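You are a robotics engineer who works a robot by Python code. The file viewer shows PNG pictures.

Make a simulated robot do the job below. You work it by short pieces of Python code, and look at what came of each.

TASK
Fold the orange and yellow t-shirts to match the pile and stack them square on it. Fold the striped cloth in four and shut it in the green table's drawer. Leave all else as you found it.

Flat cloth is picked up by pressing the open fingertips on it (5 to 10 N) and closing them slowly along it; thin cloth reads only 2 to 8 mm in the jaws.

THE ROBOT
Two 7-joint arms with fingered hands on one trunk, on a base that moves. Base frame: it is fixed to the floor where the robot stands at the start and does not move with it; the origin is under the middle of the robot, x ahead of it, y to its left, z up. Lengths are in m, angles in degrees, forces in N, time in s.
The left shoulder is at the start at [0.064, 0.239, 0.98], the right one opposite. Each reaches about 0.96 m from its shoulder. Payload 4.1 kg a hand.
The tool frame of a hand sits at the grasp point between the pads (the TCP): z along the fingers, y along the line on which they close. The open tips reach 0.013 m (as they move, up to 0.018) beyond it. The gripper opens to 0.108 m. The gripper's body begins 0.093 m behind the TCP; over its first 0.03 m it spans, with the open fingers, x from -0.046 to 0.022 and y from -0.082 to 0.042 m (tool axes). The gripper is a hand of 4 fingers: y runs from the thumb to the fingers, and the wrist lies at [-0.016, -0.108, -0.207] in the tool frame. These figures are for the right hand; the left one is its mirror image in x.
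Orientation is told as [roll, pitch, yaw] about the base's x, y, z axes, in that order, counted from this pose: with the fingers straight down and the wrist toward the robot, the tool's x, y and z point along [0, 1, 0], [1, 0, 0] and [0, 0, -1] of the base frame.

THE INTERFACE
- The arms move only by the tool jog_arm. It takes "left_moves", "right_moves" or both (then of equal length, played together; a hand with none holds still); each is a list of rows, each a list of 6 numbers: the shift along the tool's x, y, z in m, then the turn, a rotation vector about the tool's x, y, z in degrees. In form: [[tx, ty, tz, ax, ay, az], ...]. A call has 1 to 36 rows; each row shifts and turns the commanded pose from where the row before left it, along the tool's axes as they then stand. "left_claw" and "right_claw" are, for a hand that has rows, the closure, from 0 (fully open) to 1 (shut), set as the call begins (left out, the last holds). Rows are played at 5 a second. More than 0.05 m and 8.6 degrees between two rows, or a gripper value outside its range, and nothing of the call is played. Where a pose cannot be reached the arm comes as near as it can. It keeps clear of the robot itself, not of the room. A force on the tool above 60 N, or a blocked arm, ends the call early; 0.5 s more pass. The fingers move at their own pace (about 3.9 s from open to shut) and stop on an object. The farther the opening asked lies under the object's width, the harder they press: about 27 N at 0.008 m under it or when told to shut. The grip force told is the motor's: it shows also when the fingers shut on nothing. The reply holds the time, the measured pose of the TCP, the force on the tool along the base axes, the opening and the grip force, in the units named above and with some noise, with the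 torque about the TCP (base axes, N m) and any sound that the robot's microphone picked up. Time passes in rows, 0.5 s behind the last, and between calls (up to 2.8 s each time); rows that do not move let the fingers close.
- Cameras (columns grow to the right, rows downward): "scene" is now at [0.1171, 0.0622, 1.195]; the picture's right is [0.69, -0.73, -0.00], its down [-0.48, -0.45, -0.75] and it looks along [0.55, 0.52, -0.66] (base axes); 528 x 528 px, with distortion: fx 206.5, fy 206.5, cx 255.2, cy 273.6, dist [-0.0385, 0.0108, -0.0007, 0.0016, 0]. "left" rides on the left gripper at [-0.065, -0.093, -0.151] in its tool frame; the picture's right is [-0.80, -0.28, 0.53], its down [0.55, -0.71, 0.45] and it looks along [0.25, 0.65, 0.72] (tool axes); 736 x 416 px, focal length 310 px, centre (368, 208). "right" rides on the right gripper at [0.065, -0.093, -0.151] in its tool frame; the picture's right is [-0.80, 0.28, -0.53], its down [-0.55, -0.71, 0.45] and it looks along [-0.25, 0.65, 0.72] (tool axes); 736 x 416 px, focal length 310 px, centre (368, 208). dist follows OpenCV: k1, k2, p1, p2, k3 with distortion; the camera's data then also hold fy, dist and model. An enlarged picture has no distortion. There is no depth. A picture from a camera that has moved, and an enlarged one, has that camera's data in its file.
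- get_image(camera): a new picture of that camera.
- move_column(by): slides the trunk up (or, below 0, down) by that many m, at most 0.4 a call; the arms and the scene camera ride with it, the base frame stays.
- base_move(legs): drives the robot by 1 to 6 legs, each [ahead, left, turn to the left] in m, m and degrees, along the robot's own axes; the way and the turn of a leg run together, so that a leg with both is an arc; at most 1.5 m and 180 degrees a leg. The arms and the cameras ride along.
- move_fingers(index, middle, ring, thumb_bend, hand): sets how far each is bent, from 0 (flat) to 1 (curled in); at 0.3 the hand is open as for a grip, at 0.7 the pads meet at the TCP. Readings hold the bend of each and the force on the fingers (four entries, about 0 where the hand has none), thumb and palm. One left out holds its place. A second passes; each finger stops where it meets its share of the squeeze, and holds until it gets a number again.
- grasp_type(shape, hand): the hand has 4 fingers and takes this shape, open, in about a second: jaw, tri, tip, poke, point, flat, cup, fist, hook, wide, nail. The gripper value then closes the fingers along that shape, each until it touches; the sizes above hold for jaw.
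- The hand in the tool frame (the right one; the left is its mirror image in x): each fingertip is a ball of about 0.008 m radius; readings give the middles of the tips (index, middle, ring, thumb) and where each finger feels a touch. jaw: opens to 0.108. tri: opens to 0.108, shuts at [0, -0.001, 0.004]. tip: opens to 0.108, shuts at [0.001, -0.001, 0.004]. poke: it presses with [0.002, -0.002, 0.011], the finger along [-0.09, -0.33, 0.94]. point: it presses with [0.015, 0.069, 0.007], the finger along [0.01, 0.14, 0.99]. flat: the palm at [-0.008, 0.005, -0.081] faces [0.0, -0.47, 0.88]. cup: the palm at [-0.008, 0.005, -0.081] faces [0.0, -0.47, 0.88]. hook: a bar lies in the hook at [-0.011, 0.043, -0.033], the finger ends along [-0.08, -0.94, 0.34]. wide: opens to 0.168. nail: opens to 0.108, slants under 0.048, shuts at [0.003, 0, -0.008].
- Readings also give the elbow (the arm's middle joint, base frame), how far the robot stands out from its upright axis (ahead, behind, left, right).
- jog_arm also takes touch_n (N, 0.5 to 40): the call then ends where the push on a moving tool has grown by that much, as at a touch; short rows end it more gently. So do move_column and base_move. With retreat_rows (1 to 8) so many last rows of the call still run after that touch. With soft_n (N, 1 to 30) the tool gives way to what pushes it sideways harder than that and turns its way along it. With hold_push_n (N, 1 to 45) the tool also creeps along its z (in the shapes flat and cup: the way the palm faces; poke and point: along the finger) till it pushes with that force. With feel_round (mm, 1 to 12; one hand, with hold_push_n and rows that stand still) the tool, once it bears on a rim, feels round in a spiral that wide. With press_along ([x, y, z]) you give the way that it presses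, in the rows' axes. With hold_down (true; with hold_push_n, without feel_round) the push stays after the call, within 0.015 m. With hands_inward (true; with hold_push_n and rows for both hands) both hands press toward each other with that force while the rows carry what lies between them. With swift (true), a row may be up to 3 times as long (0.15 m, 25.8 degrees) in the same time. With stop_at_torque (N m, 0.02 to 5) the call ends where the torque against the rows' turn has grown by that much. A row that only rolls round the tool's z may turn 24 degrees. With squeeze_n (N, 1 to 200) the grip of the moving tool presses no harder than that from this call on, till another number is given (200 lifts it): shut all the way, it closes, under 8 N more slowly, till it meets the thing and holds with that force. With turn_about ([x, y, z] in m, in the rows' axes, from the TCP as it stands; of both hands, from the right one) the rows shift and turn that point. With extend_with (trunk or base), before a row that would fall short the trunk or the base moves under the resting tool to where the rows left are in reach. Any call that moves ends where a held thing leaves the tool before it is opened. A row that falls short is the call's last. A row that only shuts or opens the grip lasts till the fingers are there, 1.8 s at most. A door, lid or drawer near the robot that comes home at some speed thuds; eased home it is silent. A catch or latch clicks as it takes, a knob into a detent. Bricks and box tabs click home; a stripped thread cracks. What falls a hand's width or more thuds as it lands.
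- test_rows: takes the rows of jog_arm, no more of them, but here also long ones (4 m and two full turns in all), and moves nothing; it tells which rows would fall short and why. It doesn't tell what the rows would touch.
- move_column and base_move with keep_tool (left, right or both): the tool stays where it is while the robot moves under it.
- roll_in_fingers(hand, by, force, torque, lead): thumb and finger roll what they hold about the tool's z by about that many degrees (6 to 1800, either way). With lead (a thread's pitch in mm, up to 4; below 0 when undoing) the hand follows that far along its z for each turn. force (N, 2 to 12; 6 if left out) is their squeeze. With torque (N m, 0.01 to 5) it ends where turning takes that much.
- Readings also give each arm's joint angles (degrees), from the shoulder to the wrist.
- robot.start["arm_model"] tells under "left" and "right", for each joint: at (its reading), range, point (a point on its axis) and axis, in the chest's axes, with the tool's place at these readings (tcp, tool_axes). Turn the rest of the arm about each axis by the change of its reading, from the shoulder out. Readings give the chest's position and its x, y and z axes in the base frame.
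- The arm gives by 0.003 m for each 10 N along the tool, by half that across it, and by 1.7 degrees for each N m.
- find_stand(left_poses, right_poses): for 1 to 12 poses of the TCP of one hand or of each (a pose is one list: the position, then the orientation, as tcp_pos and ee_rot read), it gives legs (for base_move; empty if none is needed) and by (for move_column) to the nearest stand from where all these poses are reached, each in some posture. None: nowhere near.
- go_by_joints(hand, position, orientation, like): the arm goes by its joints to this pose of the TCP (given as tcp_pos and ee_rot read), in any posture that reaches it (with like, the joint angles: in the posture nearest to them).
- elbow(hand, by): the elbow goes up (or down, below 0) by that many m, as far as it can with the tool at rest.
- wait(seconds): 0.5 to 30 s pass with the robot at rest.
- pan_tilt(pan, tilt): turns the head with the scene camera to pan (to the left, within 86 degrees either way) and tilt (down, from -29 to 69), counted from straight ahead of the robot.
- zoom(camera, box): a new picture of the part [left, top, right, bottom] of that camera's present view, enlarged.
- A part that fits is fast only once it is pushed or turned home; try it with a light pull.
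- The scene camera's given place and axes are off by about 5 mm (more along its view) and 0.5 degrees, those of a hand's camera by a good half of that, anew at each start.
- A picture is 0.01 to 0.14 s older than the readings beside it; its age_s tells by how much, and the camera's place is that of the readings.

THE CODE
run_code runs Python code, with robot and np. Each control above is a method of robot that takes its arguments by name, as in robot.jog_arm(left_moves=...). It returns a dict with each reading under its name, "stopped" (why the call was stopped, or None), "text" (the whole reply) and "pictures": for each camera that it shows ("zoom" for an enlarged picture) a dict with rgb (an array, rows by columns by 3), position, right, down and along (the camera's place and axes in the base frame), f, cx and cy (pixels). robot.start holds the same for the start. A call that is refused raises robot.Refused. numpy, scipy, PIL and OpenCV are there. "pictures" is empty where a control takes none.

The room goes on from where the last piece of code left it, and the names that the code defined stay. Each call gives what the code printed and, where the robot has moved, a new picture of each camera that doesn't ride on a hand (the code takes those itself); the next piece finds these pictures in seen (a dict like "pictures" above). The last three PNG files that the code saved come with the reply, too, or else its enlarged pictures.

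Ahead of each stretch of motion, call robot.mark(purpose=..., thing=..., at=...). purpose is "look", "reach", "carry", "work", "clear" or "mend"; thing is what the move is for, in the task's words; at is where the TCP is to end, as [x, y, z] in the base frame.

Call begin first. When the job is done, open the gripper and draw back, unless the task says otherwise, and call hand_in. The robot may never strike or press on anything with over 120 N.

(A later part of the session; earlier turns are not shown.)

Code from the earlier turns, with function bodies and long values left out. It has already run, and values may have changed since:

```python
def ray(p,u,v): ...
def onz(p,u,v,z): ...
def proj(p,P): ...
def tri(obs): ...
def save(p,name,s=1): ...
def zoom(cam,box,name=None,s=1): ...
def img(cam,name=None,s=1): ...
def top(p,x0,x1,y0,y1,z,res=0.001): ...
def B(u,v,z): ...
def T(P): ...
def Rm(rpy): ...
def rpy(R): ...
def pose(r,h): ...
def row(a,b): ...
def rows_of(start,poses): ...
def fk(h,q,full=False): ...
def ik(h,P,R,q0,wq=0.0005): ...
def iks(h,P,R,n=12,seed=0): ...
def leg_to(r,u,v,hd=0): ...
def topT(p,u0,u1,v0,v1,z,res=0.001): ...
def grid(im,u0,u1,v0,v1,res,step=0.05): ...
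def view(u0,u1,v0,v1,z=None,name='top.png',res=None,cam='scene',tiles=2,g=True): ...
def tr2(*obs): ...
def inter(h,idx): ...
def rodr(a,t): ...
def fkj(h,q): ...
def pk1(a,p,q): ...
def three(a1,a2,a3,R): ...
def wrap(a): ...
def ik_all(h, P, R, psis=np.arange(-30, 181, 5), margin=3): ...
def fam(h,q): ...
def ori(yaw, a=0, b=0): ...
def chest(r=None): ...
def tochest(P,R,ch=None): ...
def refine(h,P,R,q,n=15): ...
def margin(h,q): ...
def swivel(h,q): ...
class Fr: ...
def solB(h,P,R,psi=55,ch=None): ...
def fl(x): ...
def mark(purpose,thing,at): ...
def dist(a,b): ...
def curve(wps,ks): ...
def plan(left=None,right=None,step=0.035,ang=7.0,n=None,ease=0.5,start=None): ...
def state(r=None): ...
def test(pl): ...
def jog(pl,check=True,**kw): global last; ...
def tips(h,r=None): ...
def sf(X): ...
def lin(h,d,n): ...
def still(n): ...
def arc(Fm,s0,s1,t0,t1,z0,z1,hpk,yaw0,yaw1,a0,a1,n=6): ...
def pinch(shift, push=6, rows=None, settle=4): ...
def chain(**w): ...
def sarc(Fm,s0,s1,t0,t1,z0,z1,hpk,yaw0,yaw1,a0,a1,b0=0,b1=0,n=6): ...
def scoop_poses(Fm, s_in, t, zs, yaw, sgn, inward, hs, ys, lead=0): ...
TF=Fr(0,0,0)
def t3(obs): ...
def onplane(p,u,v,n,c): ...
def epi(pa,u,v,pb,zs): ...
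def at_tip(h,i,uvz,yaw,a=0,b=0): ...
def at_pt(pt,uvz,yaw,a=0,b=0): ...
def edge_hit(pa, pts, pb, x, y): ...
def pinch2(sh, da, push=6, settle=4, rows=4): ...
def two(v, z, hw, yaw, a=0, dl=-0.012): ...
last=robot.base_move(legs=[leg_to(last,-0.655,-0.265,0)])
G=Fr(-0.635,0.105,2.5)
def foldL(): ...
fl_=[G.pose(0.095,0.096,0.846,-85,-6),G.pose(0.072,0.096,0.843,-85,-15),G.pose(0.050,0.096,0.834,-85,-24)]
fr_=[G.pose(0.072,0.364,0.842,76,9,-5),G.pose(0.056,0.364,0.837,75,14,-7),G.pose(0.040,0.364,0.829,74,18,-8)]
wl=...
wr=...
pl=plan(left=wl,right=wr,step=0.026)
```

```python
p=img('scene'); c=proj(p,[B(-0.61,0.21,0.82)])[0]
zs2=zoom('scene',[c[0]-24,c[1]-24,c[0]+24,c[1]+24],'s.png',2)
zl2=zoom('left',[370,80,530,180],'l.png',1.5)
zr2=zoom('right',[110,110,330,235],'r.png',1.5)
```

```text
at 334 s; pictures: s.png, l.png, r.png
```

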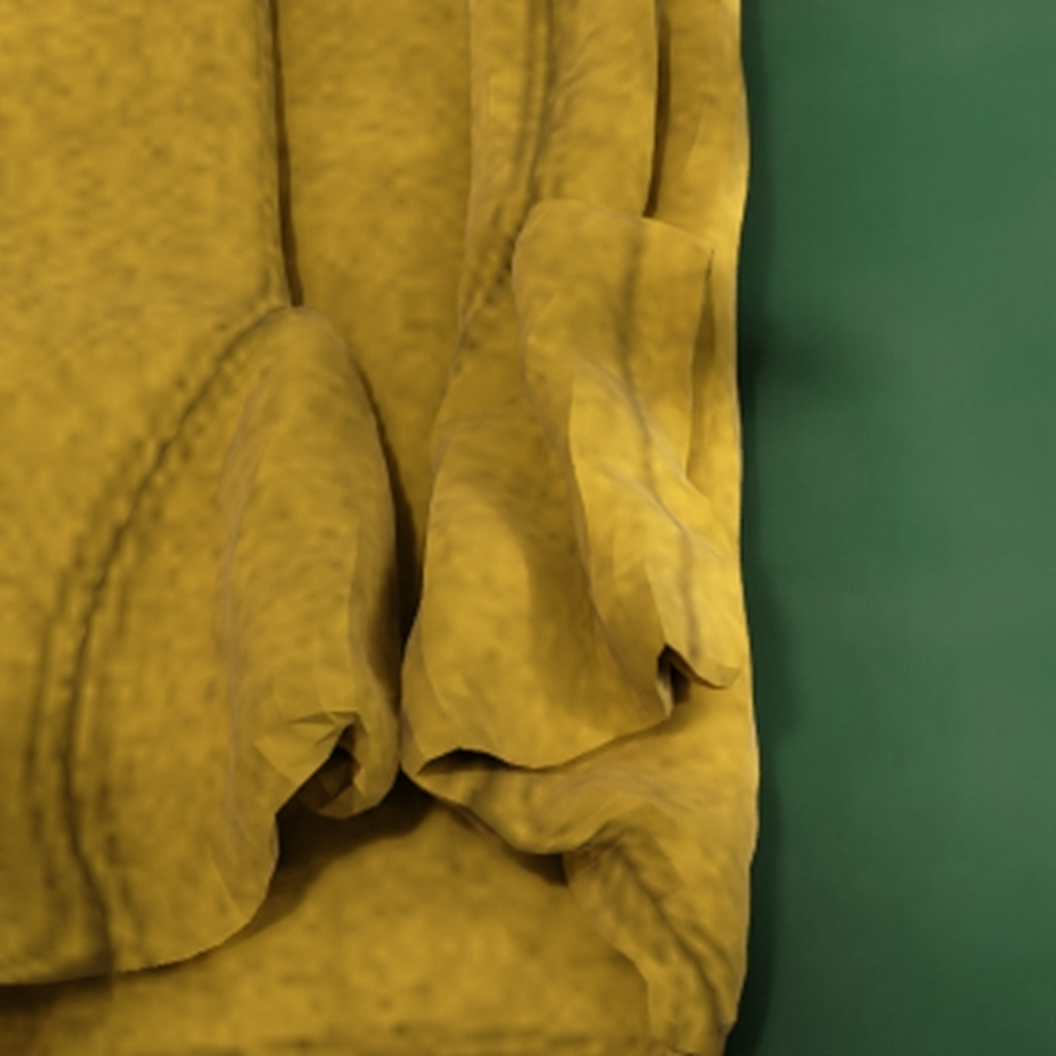

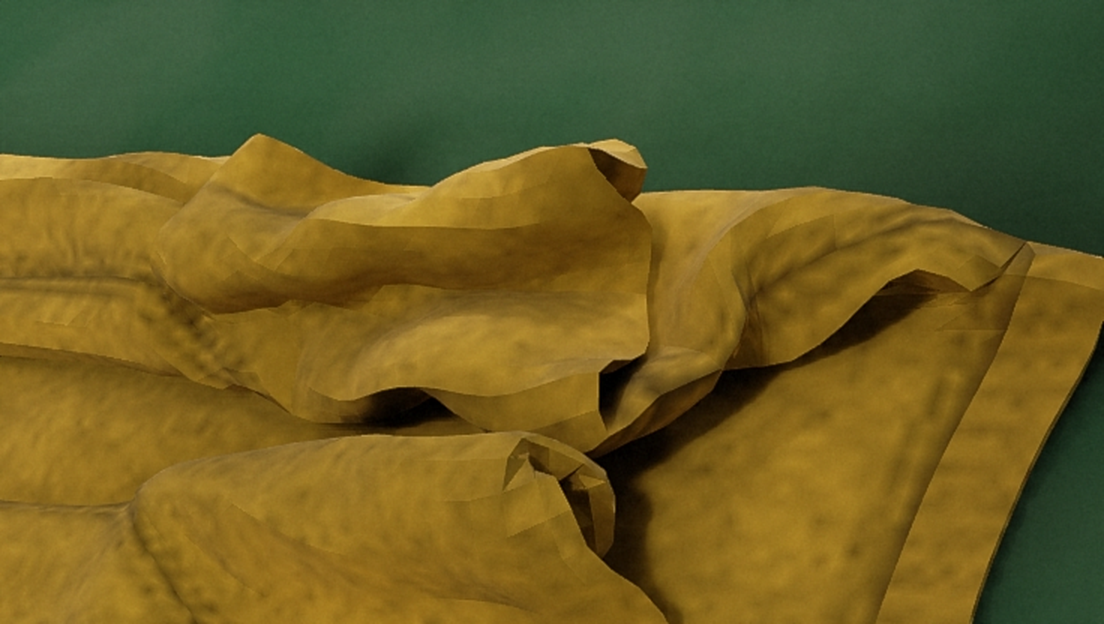

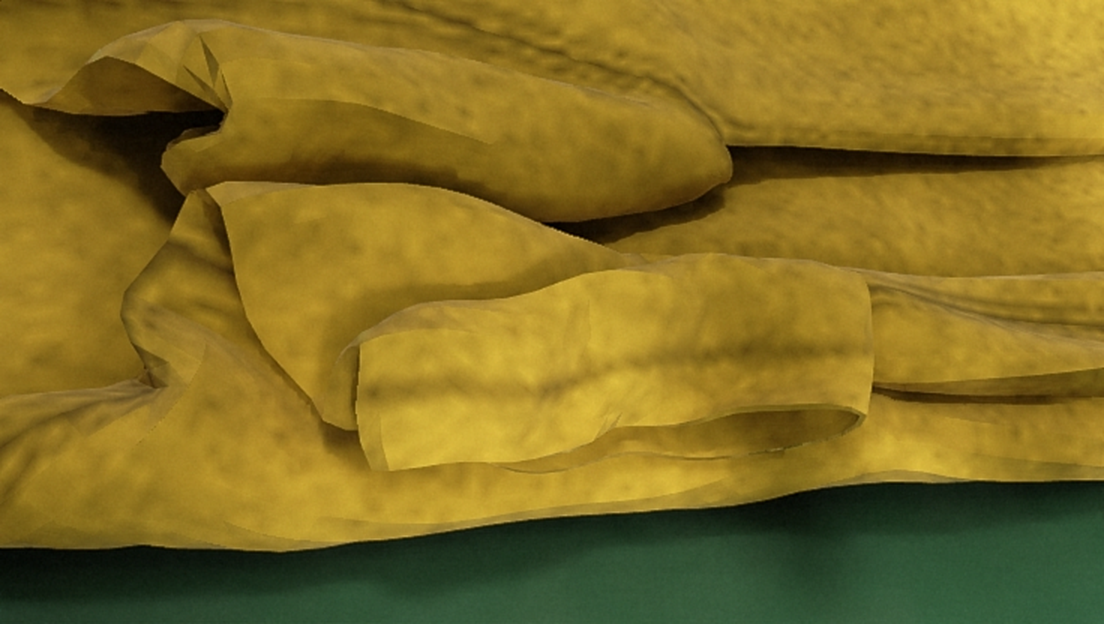

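```python
print('far',t3([(zs2,712/2,250/2),(zr2,865/1.5,418/1.5),(zl2,260/1.5,133/1.5)]))
print('near',t3([(zs2,735/2,685/2),(zr2,380/1.5,470/1.5),(zl2,645/1.5,165/1.5)]))
print('mid',t3([(zs2,690/2,478/2),(zr2,610/1.5,430/1.5)]))
print('crest near',t3([(zs2,668/2,645/2),(zr2,360/1.5,345/1.5),(zl2,588/1.5,148/1.5)]))
print('crest far',t3([(zs2,540/2,203/2),(zr2,868/1.5,278/1.5)]))
print('nose',t3([(zs2,415/2,775/2),(zr2,205/1.5,188/1.5),(zl2,600/1.5,440/1.5)]))
print('valley',t3([(zs2,668/2,715/2),(zr2,328/1.5,425/1.5),(zl2,648/1.5,235/1.5)]))
print('left bunch',t3([(zs2,352/2,714/2),(zr2,203/1.5,35/1.5),(zl2,520/1.5,440/1.5)]))
print('left armpit',t3([(zs2,292/2,305/2),(zr2,728/1.5,147/1.5),(zl2,132/1.5,503/1.5)]))
```

```text
far (array([-0.5747,  0.2639,  0.8254]), array([0.0023, 0.0028, 0.003 ]))
near (array([-0.5761,  0.1847,  0.8186]), array([0.0014, 0.003 , 0.0024]))
mid (array([-0.5822,  0.2246,  0.8149]), array([0.0003, 0.0003]))
crest near (array([-0.5885,  0.1826,  0.8371]), array([0.0014, 0.0027, 0.0022]))
crest far (array([-0.6063,  0.2766,  0.8229]), array([0.0018, 0.0018]))
nose (array([-0.6293,  0.1693,  0.8185]), array([0.0016, 0.0033, 0.0023]))
valley (array([-0.5871,  0.1805,  0.8148]), array([0.001 , 0.0022, 0.0021]))
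left bunch (array([-0.6417,  0.17  ,  0.8388]), array([0.0016, 0.0043, 0.0029]))
left armpit (array([-0.6479,  0.2631,  0.8087]), array([0.0018, 0.0023, 0.0025]))
at 334 s; pictures: none, as the robot has not moved
```

```python
gl=[TF.pose(-0.715,0.113,0.875,-24,0,-5),TF.pose(-0.688,0.112,0.85,-15,-1,-6),TF.pose(-0.686,0.112,0.8185,-14,-1,-6)]
gr=[TF.pose(-0.545,0.15,0.885,28,0,5),TF.pose(-0.593,0.123,0.85,19,-1,6),TF.pose(-0.594,0.122,0.8185,18,-1,6)]
hl=sarc(TF,-0.683,-0.695,0.126,0.462,0.814,0.848,0.10,-14,-14,-1,28,-6,-14)
hr=sarc(TF,-0.598,-0.608,0.136,0.472,0.814,0.848,0.10,18,18,-1,28,6,14)
chain(left=gl+hl,right=gr+hr)
print(T([*last['robot x, y, heading'][:2],0]))
```

```text
9 rows: ok
[-0.6546 -0.2762  0.    ]
at 334 s; pictures: scene
```

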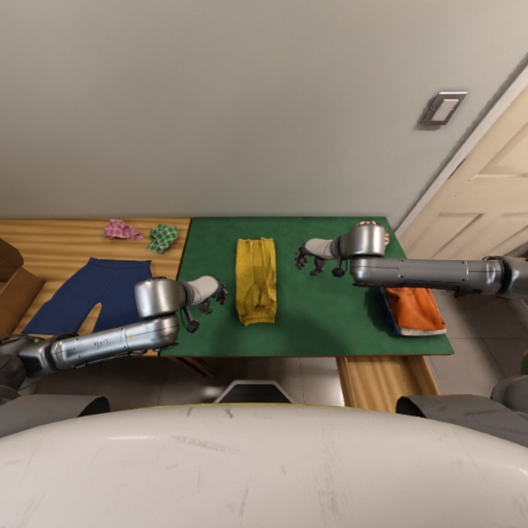

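```python
gl=[TF.pose(-0.718,0.116,0.878,-24,0,-5),TF.pose(-0.688,0.115,0.85,-15,-1,-6),TF.pose(-0.686,0.115,0.8185,-14,-1,-6)]
gr=[TF.pose(-0.54,0.155,0.89,29,0,5),TF.pose(-0.592,0.125,0.85,19,-1,6),TF.pose(-0.594,0.125,0.8185,18,-1,6)]
mark('reach','yellow t-shirt',gr[-1])
jog(plan(left=gl,right=gr,step=0.02),left_claw=0.66,right_claw=0.66)
print(tips('left').round(4),tips('right').round(4))
zl2=zoom('left',[280,170,560,360],'l.png',1.5)
zr2=zoom('right',[176,170,456,360],'r.png',1.5)
```

```text
13 rows: ok
L uvz [-0.6857  0.1149  0.8187] yaw -14 a -1 F [1.2, -0.4, 0.0] w 0.0365 gf 0.0 ff [0.0, 0.1, 0.1, 0.1, 0.0, 0.0] q [8, 28, -67, 126, -13, -78, 63]
R uvz [-0.5938  0.1248  0.819 ] yaw 18 a -1 F [-0.4, 0.7, 0.7] w 0.0367 gf 0.0 ff [0.0, 0.1, 0.0, 0.1, 0.0, 0.1] q [22, 40, -80, 127, -7, -72, 77]
t 337.8 stopped None {"left joints allow a turn about the tool's z of": [110.0, -30.0], "right joints allow a turn about the tool's z of": [40.0, -240.0]} chest z 1.298
[[-0.6704  0.1379  0.8157]
 [-0.6896  0.1422  0.8143]
 [-0.7067  0.1473  0.8159]
 [-0.6935  0.0907  0.8143]] [[-0.6102  0.1461  0.8168]
 [-0.5942  0.1526  0.8137]
 [-0.5757  0.1584  0.8168]
 [-0.5844  0.1011  0.8149]]
at 338 s; pictures: scene, l.png, r.png
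```

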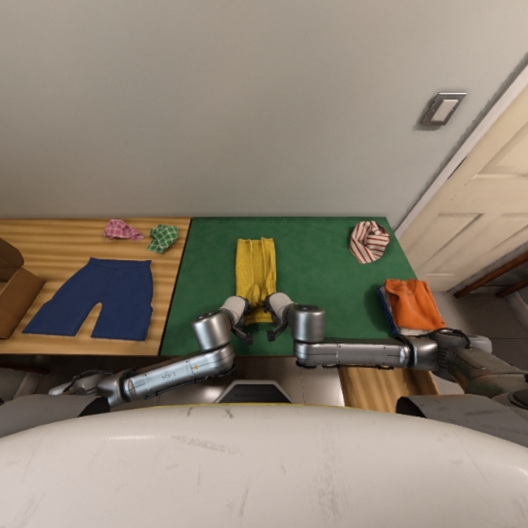

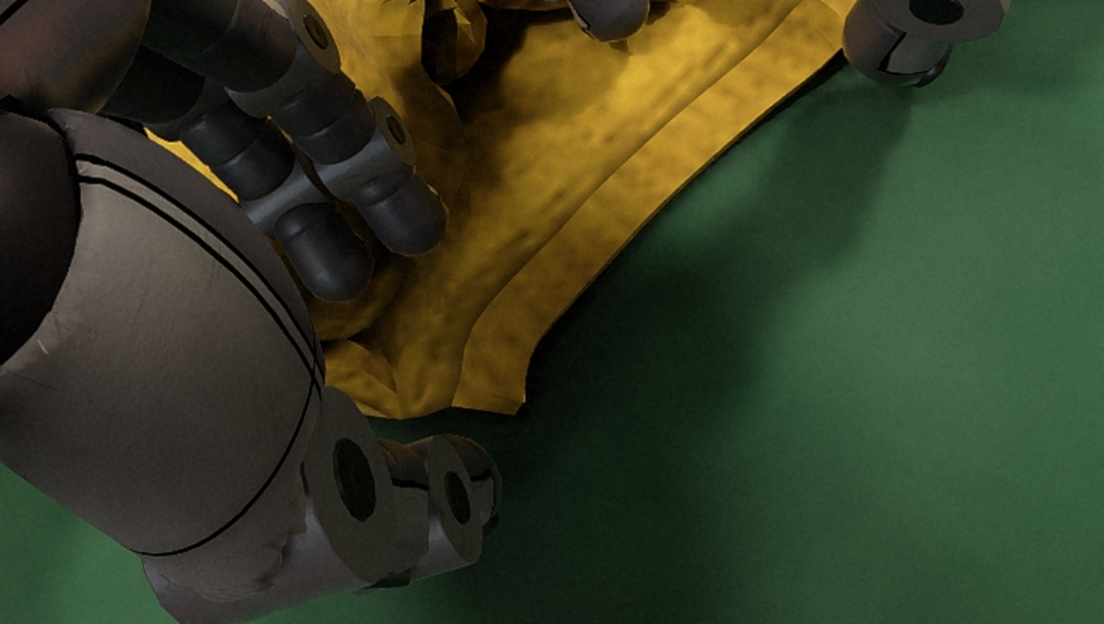

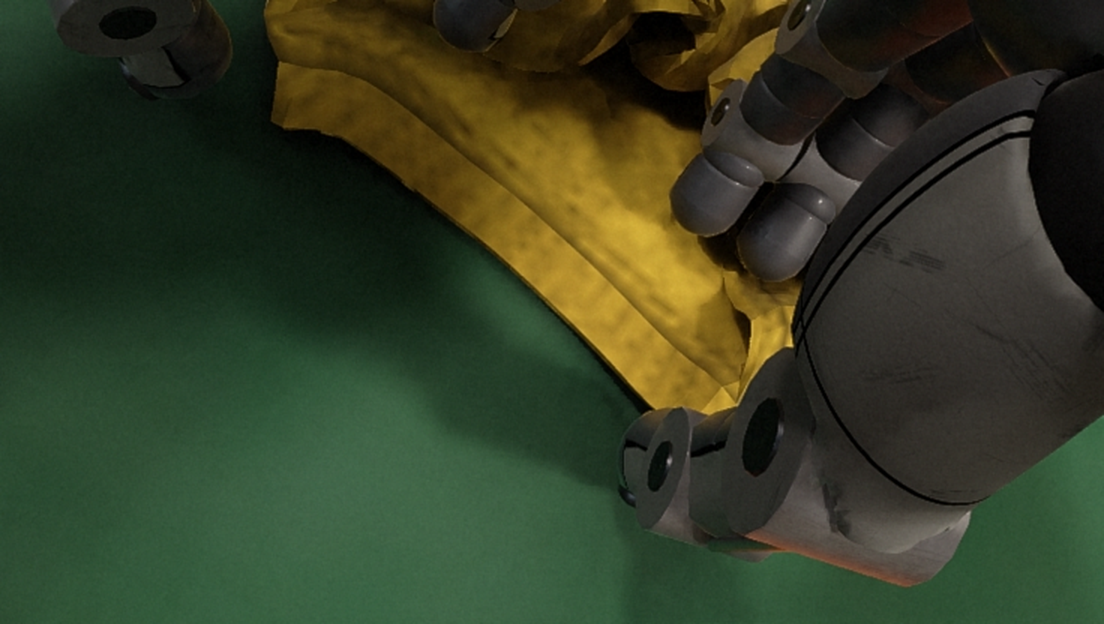

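```python
rows=[[0,0,0,-1,0,0]]*2+still(2)
jog({'left_moves':rows,'right_moves':rows},check=False,hold_push_n=6)
print(tips('left').round(4),tips('right').round(4))
n=5
rows=[[0,0.012/n,0,0,0,0]]*n+still(4)
jog({'left_moves':rows,'right_moves':rows},check=False,hold_push_n=6,left_claw=1,right_claw=1)
print(tips('left').round(4),tips('right').round(4))
zl2=zoom('left',[280,130,600,360],'l.png',1.5)
zr2=zoom('right',[136,130,456,360],'r.png',1.5)
```

```text
L uvz [-0.6848  0.1161  0.8147] yaw -14 a -3 F [-0.2, -0.6, 5.5] w 0.0372 gf 0.1 ff [0.1, 0.0, 0.0, 0.1, 0.0, 0.0] q [7, 28, -67, 124, -16, -75, 64]
R uvz [-0.5945  0.1249  0.8151] yaw 18 a -3 F [0.3, 2.0, 4.3] w 0.0374 gf 0.0 ff [0.0, 0.0, 0.0, 0.1, 0.1, 0.0] q [21, 40, -80, 126, -10, -70, 78]
t 339.1 stopped None {'left_mean force': [0.11, -0.39, 4.77], 'right_mean force': [-0.13, 1.69, 5.15], "left joints allow a turn about the tool's z of": [120.0, -30.0], "right joints allow a turn about the tool's z of": [40.0, -240.0]} chest z 1.2981
[[-0.6696  0.1392  0.8127]
 [-0.6886  0.142   0.811 ]
 [-0.7059  0.1484  0.8128]
 [-0.6924  0.0919  0.8093]] [[-0.6113  0.1471  0.8139]
 [-0.5936  0.153   0.8115]
 [-0.5764  0.1587  0.8139]
 [-0.5852  0.1014  0.8101]]
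L uvz [-0.6816  0.1272  0.8153] yaw -14 a -3 F [0.9, -0.2, 5.5] w 0.0 gf 26.7 ff [0.0, 0.0, 0.1, 0.0, 0.0, 0.1] q [8, 28, -66, 123, -14, -75, 64]
R uvz [-0.5982  0.1363  0.8154] yaw 18 a -3 F [-1.1, 0.4, 6.3] w 0.0 gf 26.8 ff [0.0, 0.1, 0.0, 0.1, 0.0, 0.0] q [22, 40, -79, 125, -9, -70, 77]
t 341.4 stopped None {'left_mean force': [0.88, 0.52, 5.81], 'right_mean force': [-1.86, 1.42, 6.54], "left joints allow a turn about the tool's z of": [230.0, -30.0], "right joints allow a turn about the tool's z of": [30.0, -240.0]} chest z 1.2981
[[-0.6717  0.1293  0.8119]
 [-0.6892  0.1358  0.8109]
 [-0.7085  0.1354  0.8126]
 [-0.6821  0.1201  0.8101]] [[-0.608   0.137   0.8113]
 [-0.5931  0.1468  0.8119]
 [-0.5724  0.1458  0.8127]
 [-0.5978  0.1292  0.8118]]
at 342 s; pictures: scene, l.png, r.png
```

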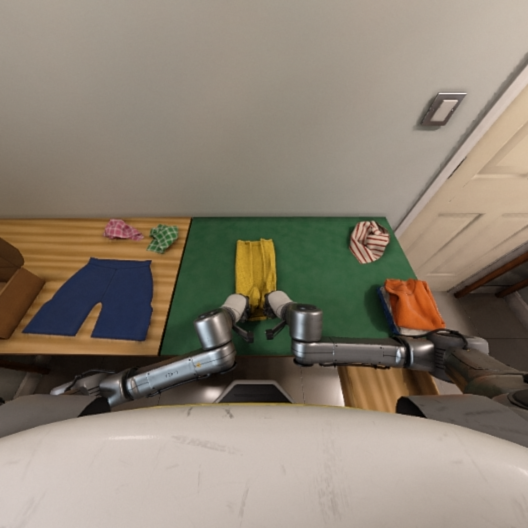

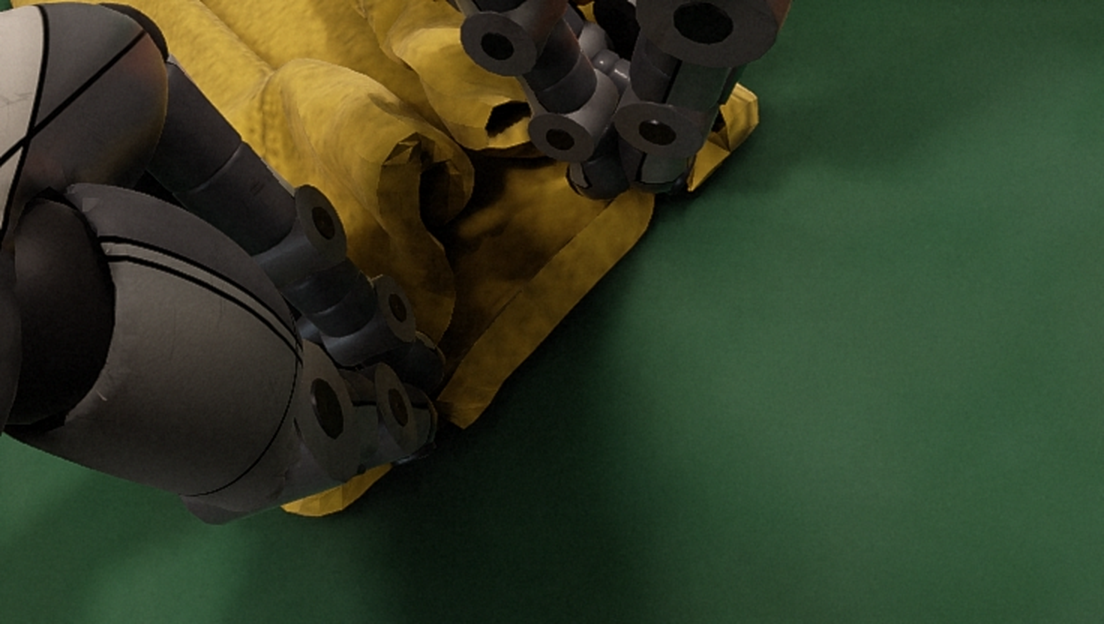

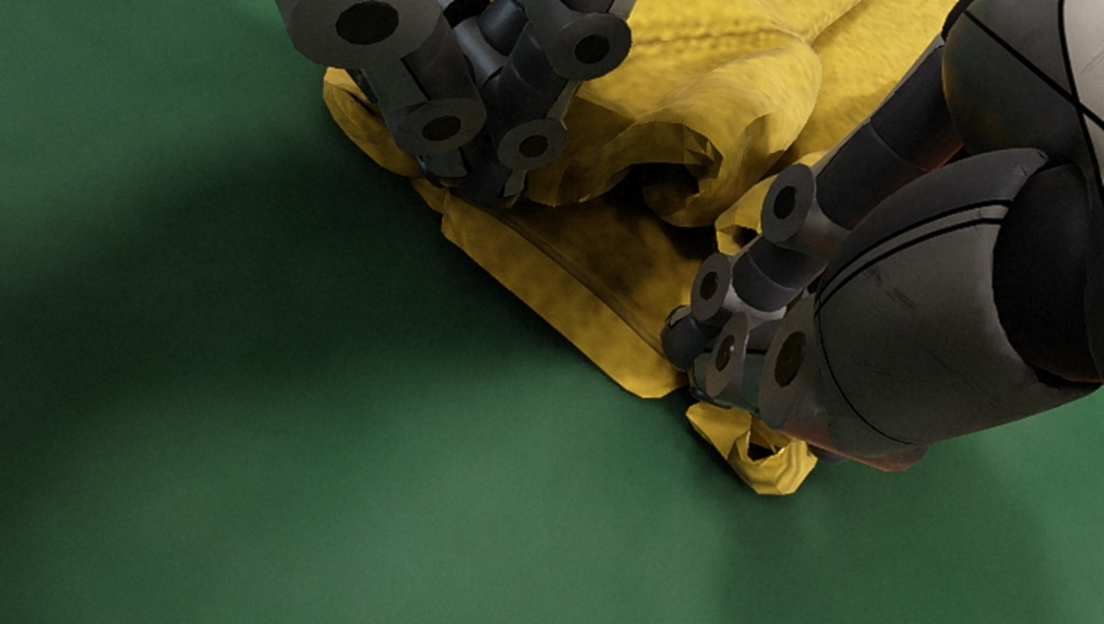

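```python
hl=sarc(TF,-0.6816,-0.694,0.127,0.462,0.8153,0.848,0.10,-14,-14,-3,28,-6,-14,n=8)
hr=sarc(TF,-0.5982,-0.6095,0.136,0.470,0.8154,0.848,0.10,18,18,-3,28,6,14,n=8)
mark('work','yellow t-shirt',hr[-1])
plh=plan(left=hl,right=hr,step=0.02,ang=4,ease=0.4)
if test(plh):
    jog({k:v[:6] for k,v in plh.items()},check=False)
zl2=zoom('left',[280,130,600,360],'l.png',1.5)
zr2=zoom('right',[136,130,456,360],'r.png',1.5)
```

```text
23 rows: ok
L uvz [-0.6842  0.1912  0.875 ] yaw -14 a 3 F [0.7, -0.6, -0.5] w 0.0 gf 3.7 ff [0.1, 0.0, 0.1, 0.0, 0.0, 0.1] q [19, 26, -57, 126, 7, -87, 59]
R uvz [-0.6001  0.2006  0.8766] yaw 18 a 3 F [-2.0, 1.5, -0.6] w 0.0 gf 21.1 ff [0.1, 0.1, 0.1, 0.0, 0.0, 0.1] q [34, 40, -72, 127, 14, -76, 74]
t 343.8 stopped None {"left joints allow a turn about the tool's z of": [260.0, -30.0], "right joints allow a turn about the tool's z of": [40.0, -70.0]} chest z 1.2977
at 344 s; pictures: scene, l.png, r.png
```

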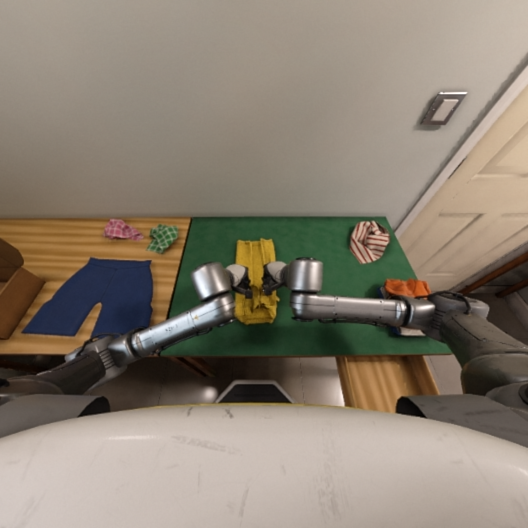

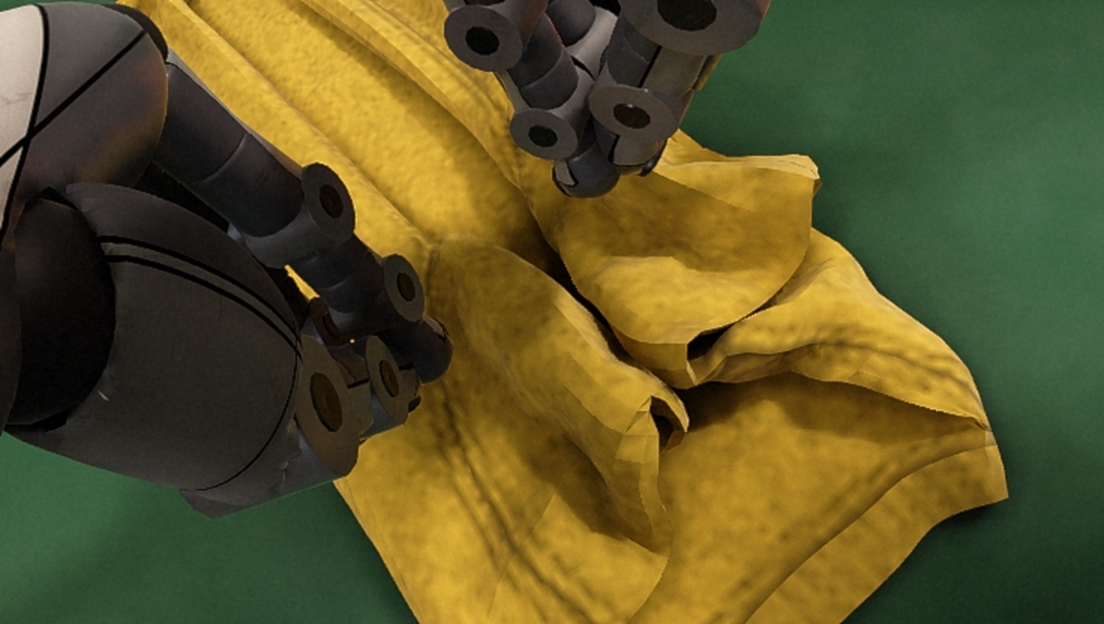

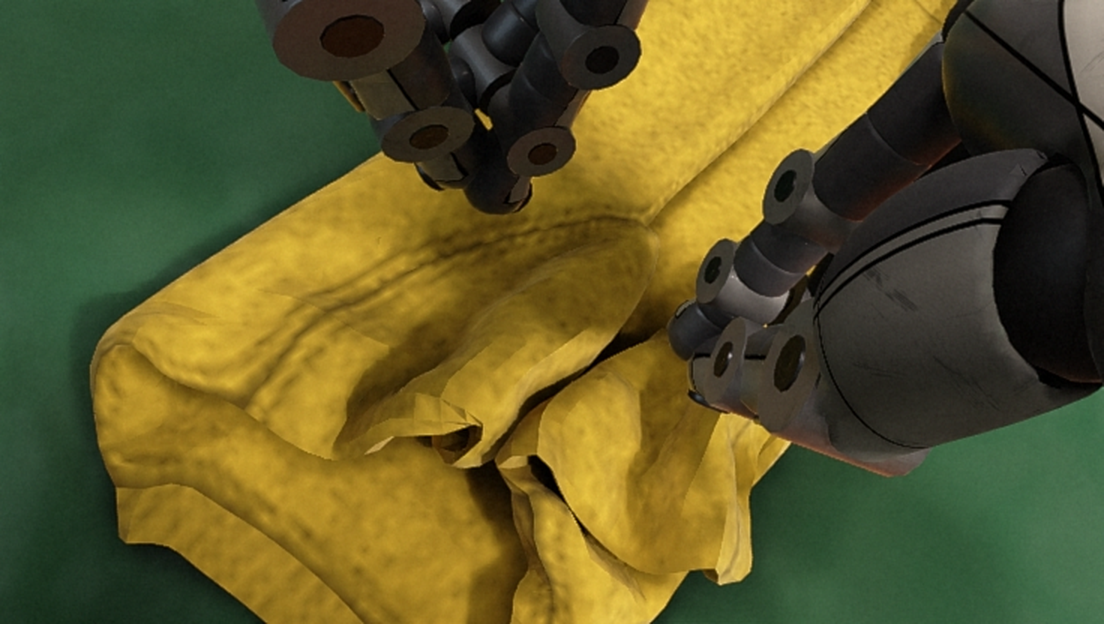

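```python
mark('mend','yellow t-shirt',B(-0.594,0.125,0.82))
last=robot.base_move(legs=[leg_to(last,-0.645,-0.44,0)],keep_tool='both');state()
print(T([*last['robot x, y, heading'][:2],0]))
def fp(u,v,z,yaw,a,b,y=0.026): return at_pt((0,y,0.004),(u,v,z),yaw,a,b)
gl=[fp(-0.680,0.165,0.862,-20,4,-3),fp(-0.679,0.143,0.838,-22,5,-2),fp(-0.678,0.144,0.8135,-22,5,-2)]
gr=[fp(-0.602,0.170,0.862,22,4,3),fp(-0.602,0.148,0.838,24,5,2),fp(-0.603,0.149,0.8135,24,5,2)]
dl=[fp(-0.673,0.010,0.811,-22,5,-2),fp(-0.673,0.010,0.815,-20,-32,-4,0.033)]
dr=[fp(-0.598,0.015,0.811,24,5,2),fp(-0.598,0.015,0.815,22,-32,4,0.033)]
hl=sarc(TF,-0.676,-0.688,-0.006,0.335,0.813,0.848,0.10,-20,-14,-32,28,-4,-14)
hr=sarc(TF,-0.595,-0.604,-0.004,0.338,0.813,0.848,0.10,22,18,-32,28,4,14)
chain(left=gl+dl+hl,right=gr+dr+hr)
view(-0.90,-0.40,-0.03,0.53)
```

```text
L uvz [-0.686   0.1892  0.8746] yaw -14 a 3 F [1.0, -0.7, -0.1] w 0.0 gf 2.4 ff [0.0, 0.1, 0.1, 0.0, 0.0, 0.0] q [34, 24, -49, 102, 22, -74, 51]
R uvz [-0.6022  0.198   0.8755] yaw 18 a 3 F [-0.3, 1.5, -0.3] w 0.0 gf 2.8 ff [0.0, 0.1, 0.1, 0.1, 0.0, 0.0] q [47, 36, -67, 102, 30, -62, 63]
t 348.6 stopped None {} chest z 1.2983
[-0.6421 -0.4412  0.    ]
11 rows: left hand would fall short: row 11 (row 11: the arm is stretched; short by 0.015 m and 2.0 degrees; the last pose is in reach with the trunk moved by -0.1 m; with extend_with the robot looks for a place from which the rows are in reach)
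right hand would fall short: row 11 (row 11: the arm is stretched; short by 0.018 m and 3.0 degrees; the last pose is in reach with the trunk moved by -0.1 m; with extend_with the robot looks for a place from which the rows are in reach)
at 349 s; pictures: scene, top.png
```

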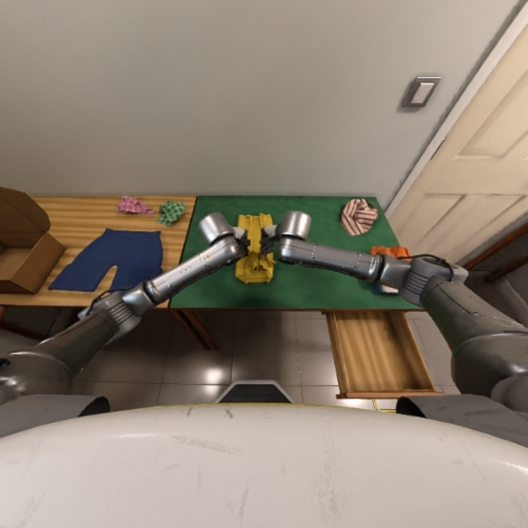

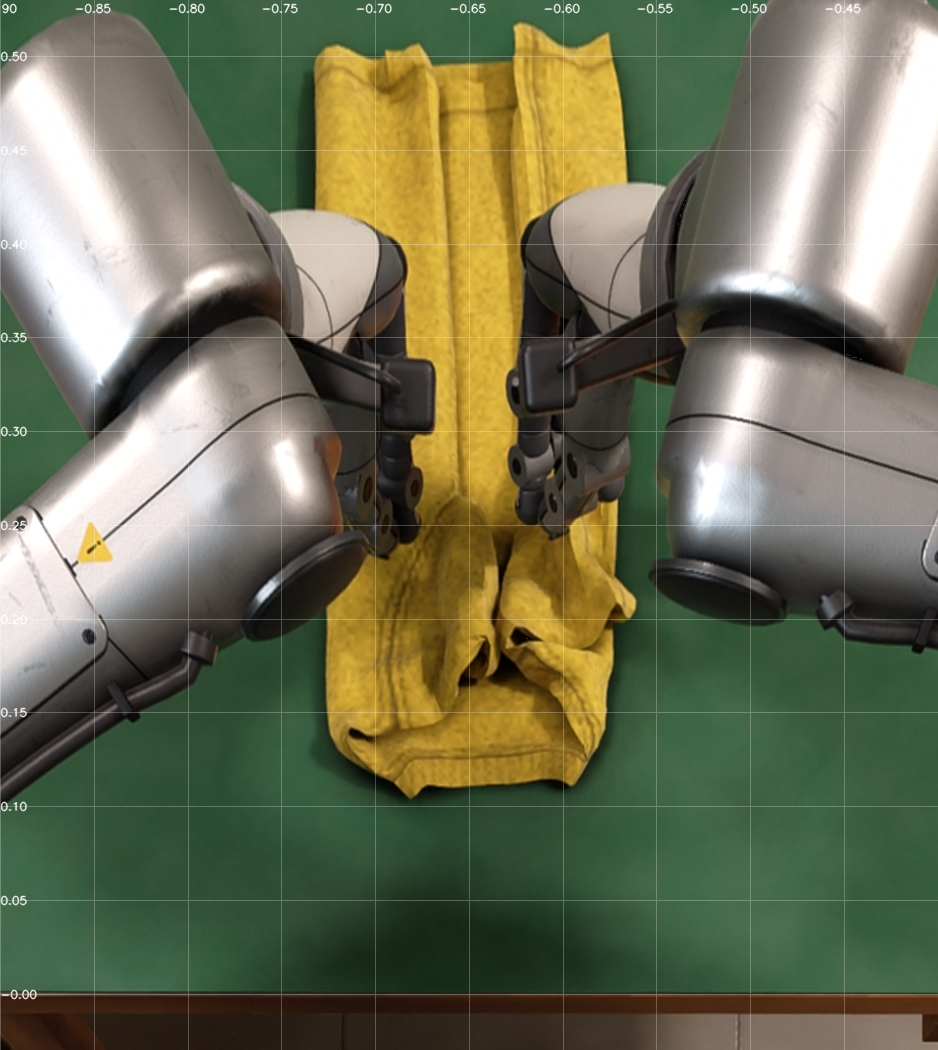

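```python
p=img('scene'); c=proj(p,[B(-0.61,0.18,0.82)])[0]
zs2=zoom('scene',[c[0]-20,c[1]-20,c[0]+20,c[1]+20],'s.png',2)
zl2=zoom('left',[380,130,620,300],'l.png',1.5)
zr2=zoom('right',[240,220,440,380],'r.png',1.5)
```

```text
at 349 s; pictures: s.png, l.png, r.png
```

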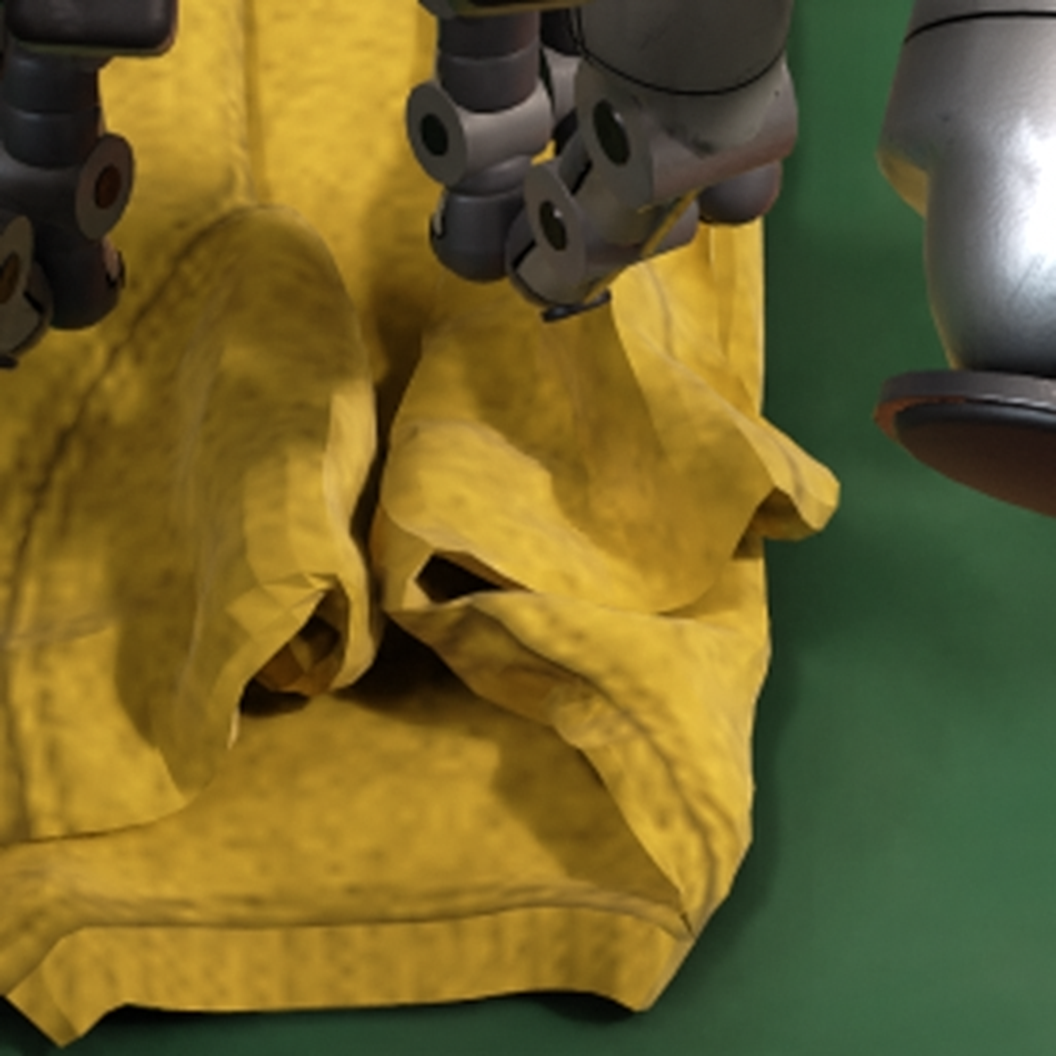

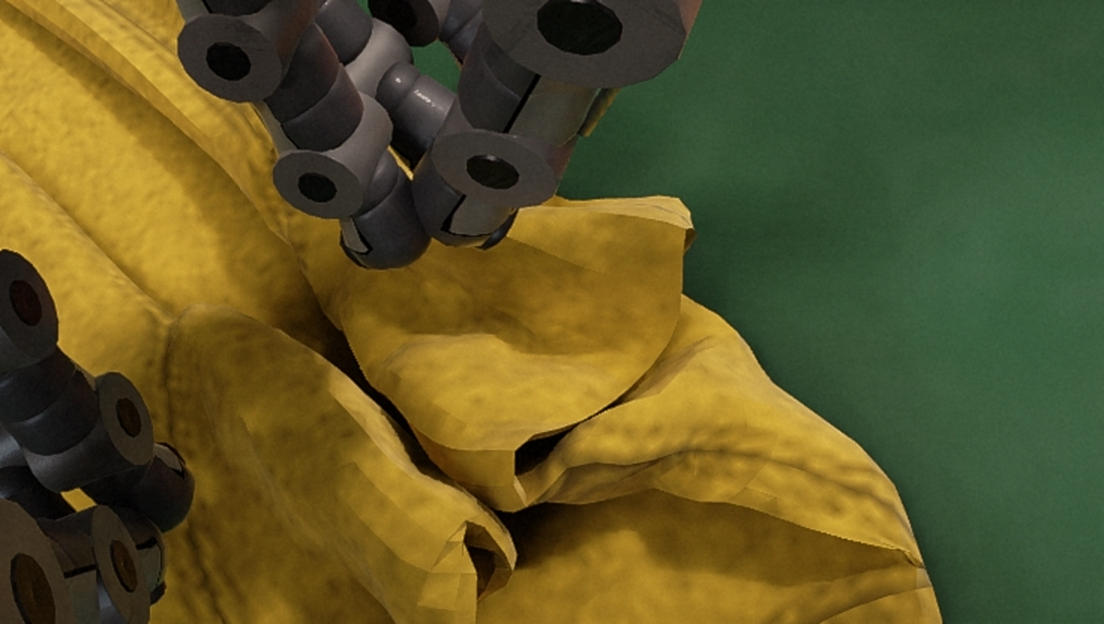

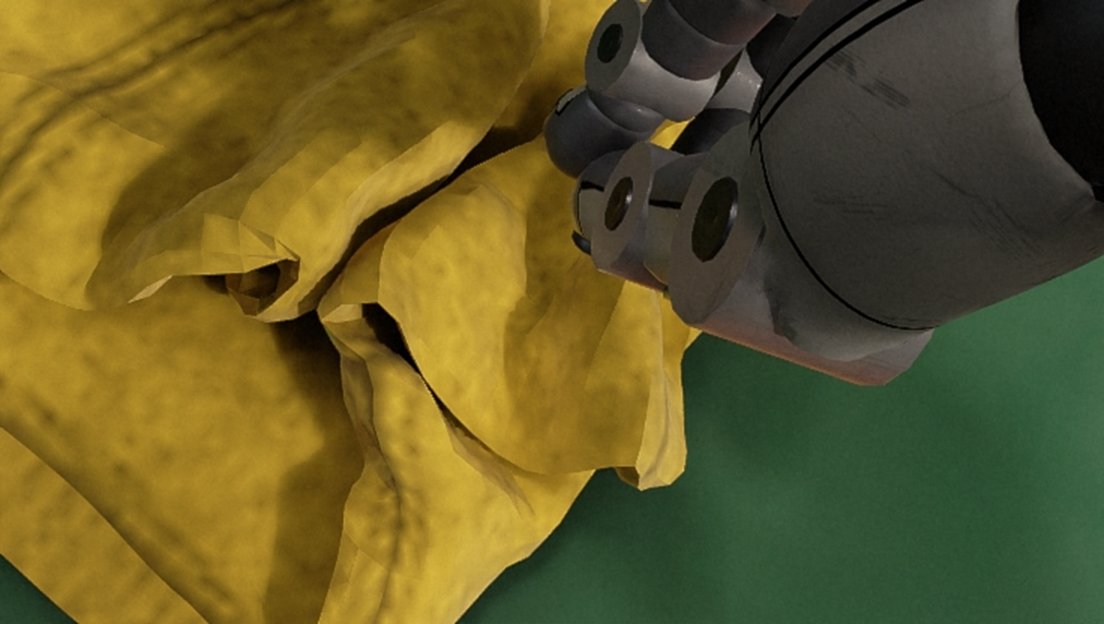

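```python
print('crest',t3([(zs2,775/2,490/2),(zl2,683/1.5,228/1.5),(zr2,637/1.5,468/1.5)]))
print('tip',t3([(zs2,838/2,490/2),(zl2,675/1.5,198/1.5),(zr2,684/1.5,465/1.5)]))
E=[(x/2,y/2) for x,y in [(775,490),(740,450),(690,405),(650,370),(620,330),(610,290)]]
for x,y in [(620,212),(560,205),(520,212)]:
    print('ridge',edge_hit(zs2,E,zl2,x/1.5,y/1.5))
print('valley',t3([(zs2,690/2,603/2),(zl2,660/1.5,355/1.5),(zr2,535/1.5,472/1.5)]))
print('nose',t3([(zs2,385/2,605/2),(zl2,510/1.5,508/1.5),(zr2,322/1.5,315/1.5)]))
print('lb',t3([(zs2,335/2,578/2),(zl2,468/1.5,522/1.5),(zr2,295/1.5,258/1.5)]))
```

```text
crest (array([-0.5735,  0.1776,  0.8411]), array([0.002 , 0.0019, 0.0032]))
tip (array([-0.5626,  0.1896,  0.8255]), array([0.0018, 0.0022, 0.0033]))
ridge (np.float64(0.05633489456585039), array([-0.599 ,  0.1636,  0.8906]))
ridge (np.float64(0.033619512675239965), array([-0.6009,  0.1727,  0.8852]))
ridge (np.float64(0.10493961108056603), array([-0.5997,  0.1836,  0.8703]))
valley (array([-0.5845,  0.1725,  0.8175]), array([0.0022, 0.0037, 0.0049]))
nose (array([-0.6296,  0.1644,  0.828 ]), array([0.0037, 0.0026, 0.0034]))
lb (array([-0.638 ,  0.1658,  0.8331]), array([0.0029, 0.0031, 0.003 ]))
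at 349 s; pictures: none, as the robot has not moved
```

```python
wl=[TF.pose(-0.74,0.145,0.882,-19,4,-3),TF.pose(-0.80,0.105,0.885,-24,4,-2)]
wr=[TF.pose(-0.585,0.198,0.882,55,-6,2),TF.pose(-0.5745,0.197,0.866,86,-14,0),TF.pose(-0.5745,0.197,0.833,88,-14,0)]
mark('mend','yellow t-shirt',wr[-1])
jog(plan(left=wl,right=wr,step=0.015),left_claw=0.66,right_claw=0.72)
print(tips('right').round(4))
p=img('scene'); c=proj(p,[B(-0.59,0.19,0.83)])[0]
zs2=zoom('scene',[c[0]-20,c[1]-20,c[0]+20,c[1]+20],'s.png',2)
zr2=zoom('right',[216,170,456,340],'r.png',1.5)
```

```text
15 rows: ok
L uvz [-0.8004  0.1051  0.8854] yaw -24 a 4 F [0.3, -1.5, -0.3] w 0.0379 gf 0.1 ff [0.0, 0.0, 0.0, 0.0, 0.0, 0.0] q [24, 42, -47, 122, 28, -74, 41]
R uvz [-0.5749  0.197   0.8335] yaw 88 a -14 F [0.5, 2.0, 0.5] w 0.0322 gf 0.1 ff [0.0, 0.1, 0.0, 0.1, 0.1, 0.0] q [55, 40, -71, 80, 116, -40, -65]
t 352.3 stopped None {"left joints allow a turn about the tool's z of": [230.0, -60.0], "right joints allow a turn about the tool's z of": [20.0, -130.0]} chest z 1.2983
[[-0.5975  0.1894  0.8359]
 [-0.5972  0.2083  0.8346]
 [-0.5958  0.2267  0.8389]
 [-0.5518  0.1961  0.8244]]
at 352 s; pictures: scene, s.png, r.png
```

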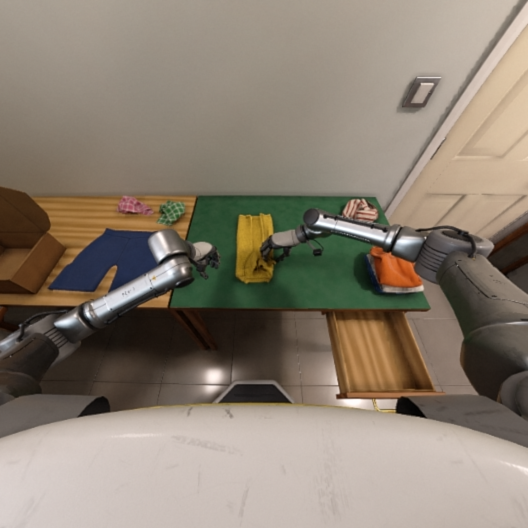

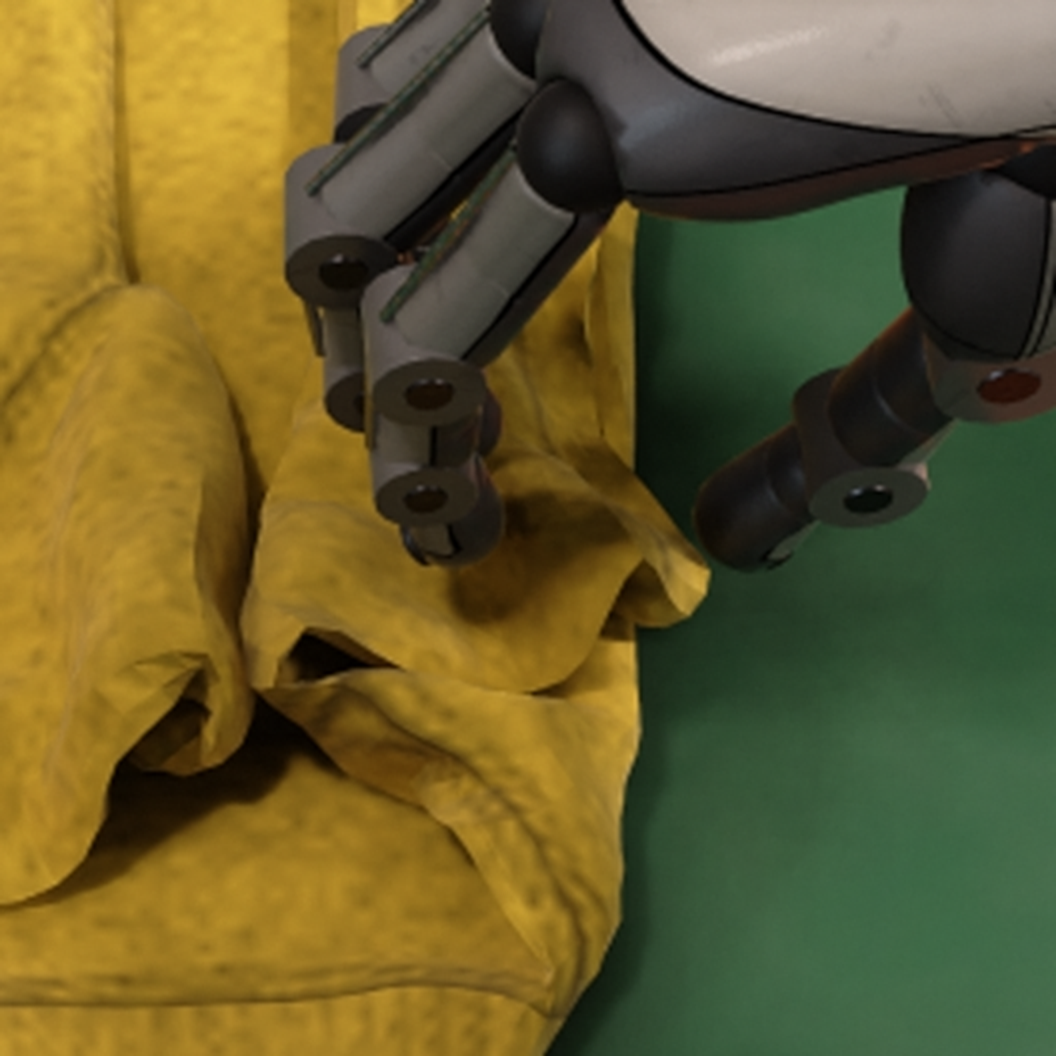

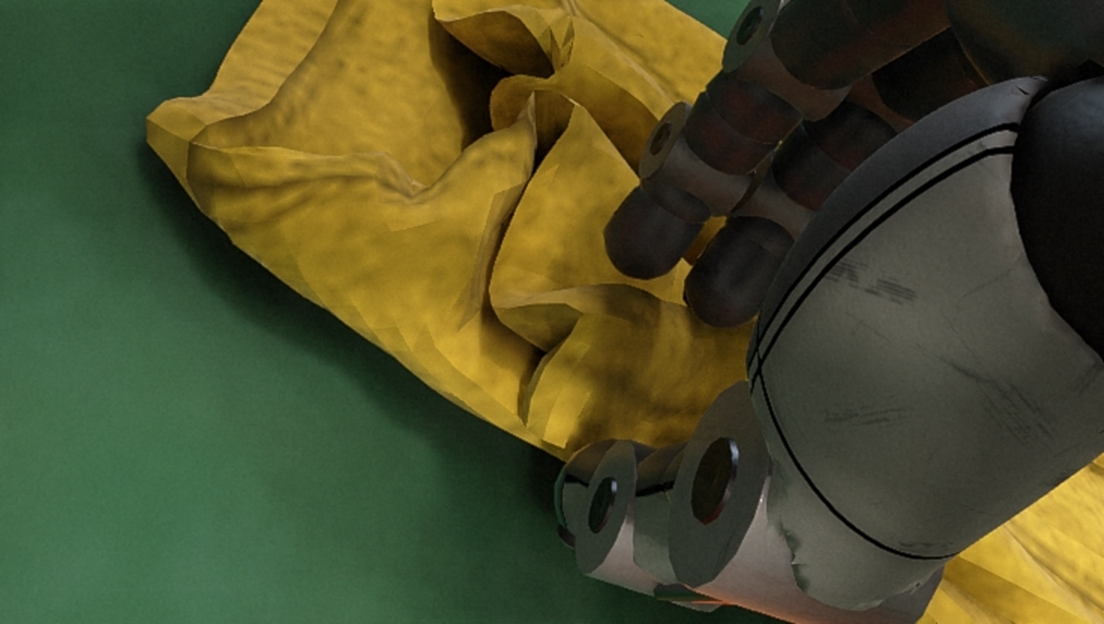

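```python
pl=plan(right=[TF.pose(-0.576,0.192,0.8275,88,-14,0)],n=2)
jog({'right_moves':pl['right_moves']+still(6)},check=False,right_claw=1)
wr=sarc(TF,-0.576,-0.668,0.192,0.203,0.8275,0.852,0.026,88,84,-14,14)
mark('work','yellow t-shirt',wr[-1])
jog(plan(right=wr,step=0.014,ang=4))
view(-0.85,-0.45,0.05,0.45)
zl2=img('left','l.png',1.5);zr2=img('right','r.png',1.5)
```

```text
L uvz [-0.8003  0.1051  0.8854] yaw -24 a 4 F [0.0, -1.7, -0.2] w 0.0379 gf 0.0 ff [0.0, 0.0, 0.0, 0.1, 0.1, 0.0] q [24, 42, -47, 122, 28, -74, 41]
R uvz [-0.5758  0.1921  0.8277] yaw 88 a -14 F [-0.8, -0.2, -0.6] w 0.0 gf 27.2 ff [0.0, 0.1, 0.0, 0.1, 0.0, 0.1] q [55, 40, -71, 80, 116, -40, -65]
t 354.4 stopped None {'left_mean force': [0.02, -1.55, -0.34], 'right_mean force': [-0.77, -0.03, -0.58], "right joints allow a turn about the tool's z of": [20.0, -130.0]} chest z 1.2983
10 rows: ok
L uvz [-0.8009  0.1051  0.8853] yaw -24 a 4 F [-0.2, -0.8, -0.4] w 0.0379 gf 0.1 ff [0.1, 0.1, 0.0, 0.0, 0.0, 0.1] q [24, 42, -47, 122, 28, -74, 41]
R uvz [-0.6676  0.2032  0.8515] yaw 84 a 14 F [-0.7, 1.1, -1.6] w 0.0 gf 27.3 ff [0.1, 0.1, 0.1, 0.0, 0.0, 0.1] q [78, 25, -97, 79, 92, -41, -17]
t 357.9 stopped None {"right joints allow a turn about the tool's z of": [110.0, -40.0]} chest z 1.2981
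at 358 s; pictures: scene, top.png, l.png, r.png
```

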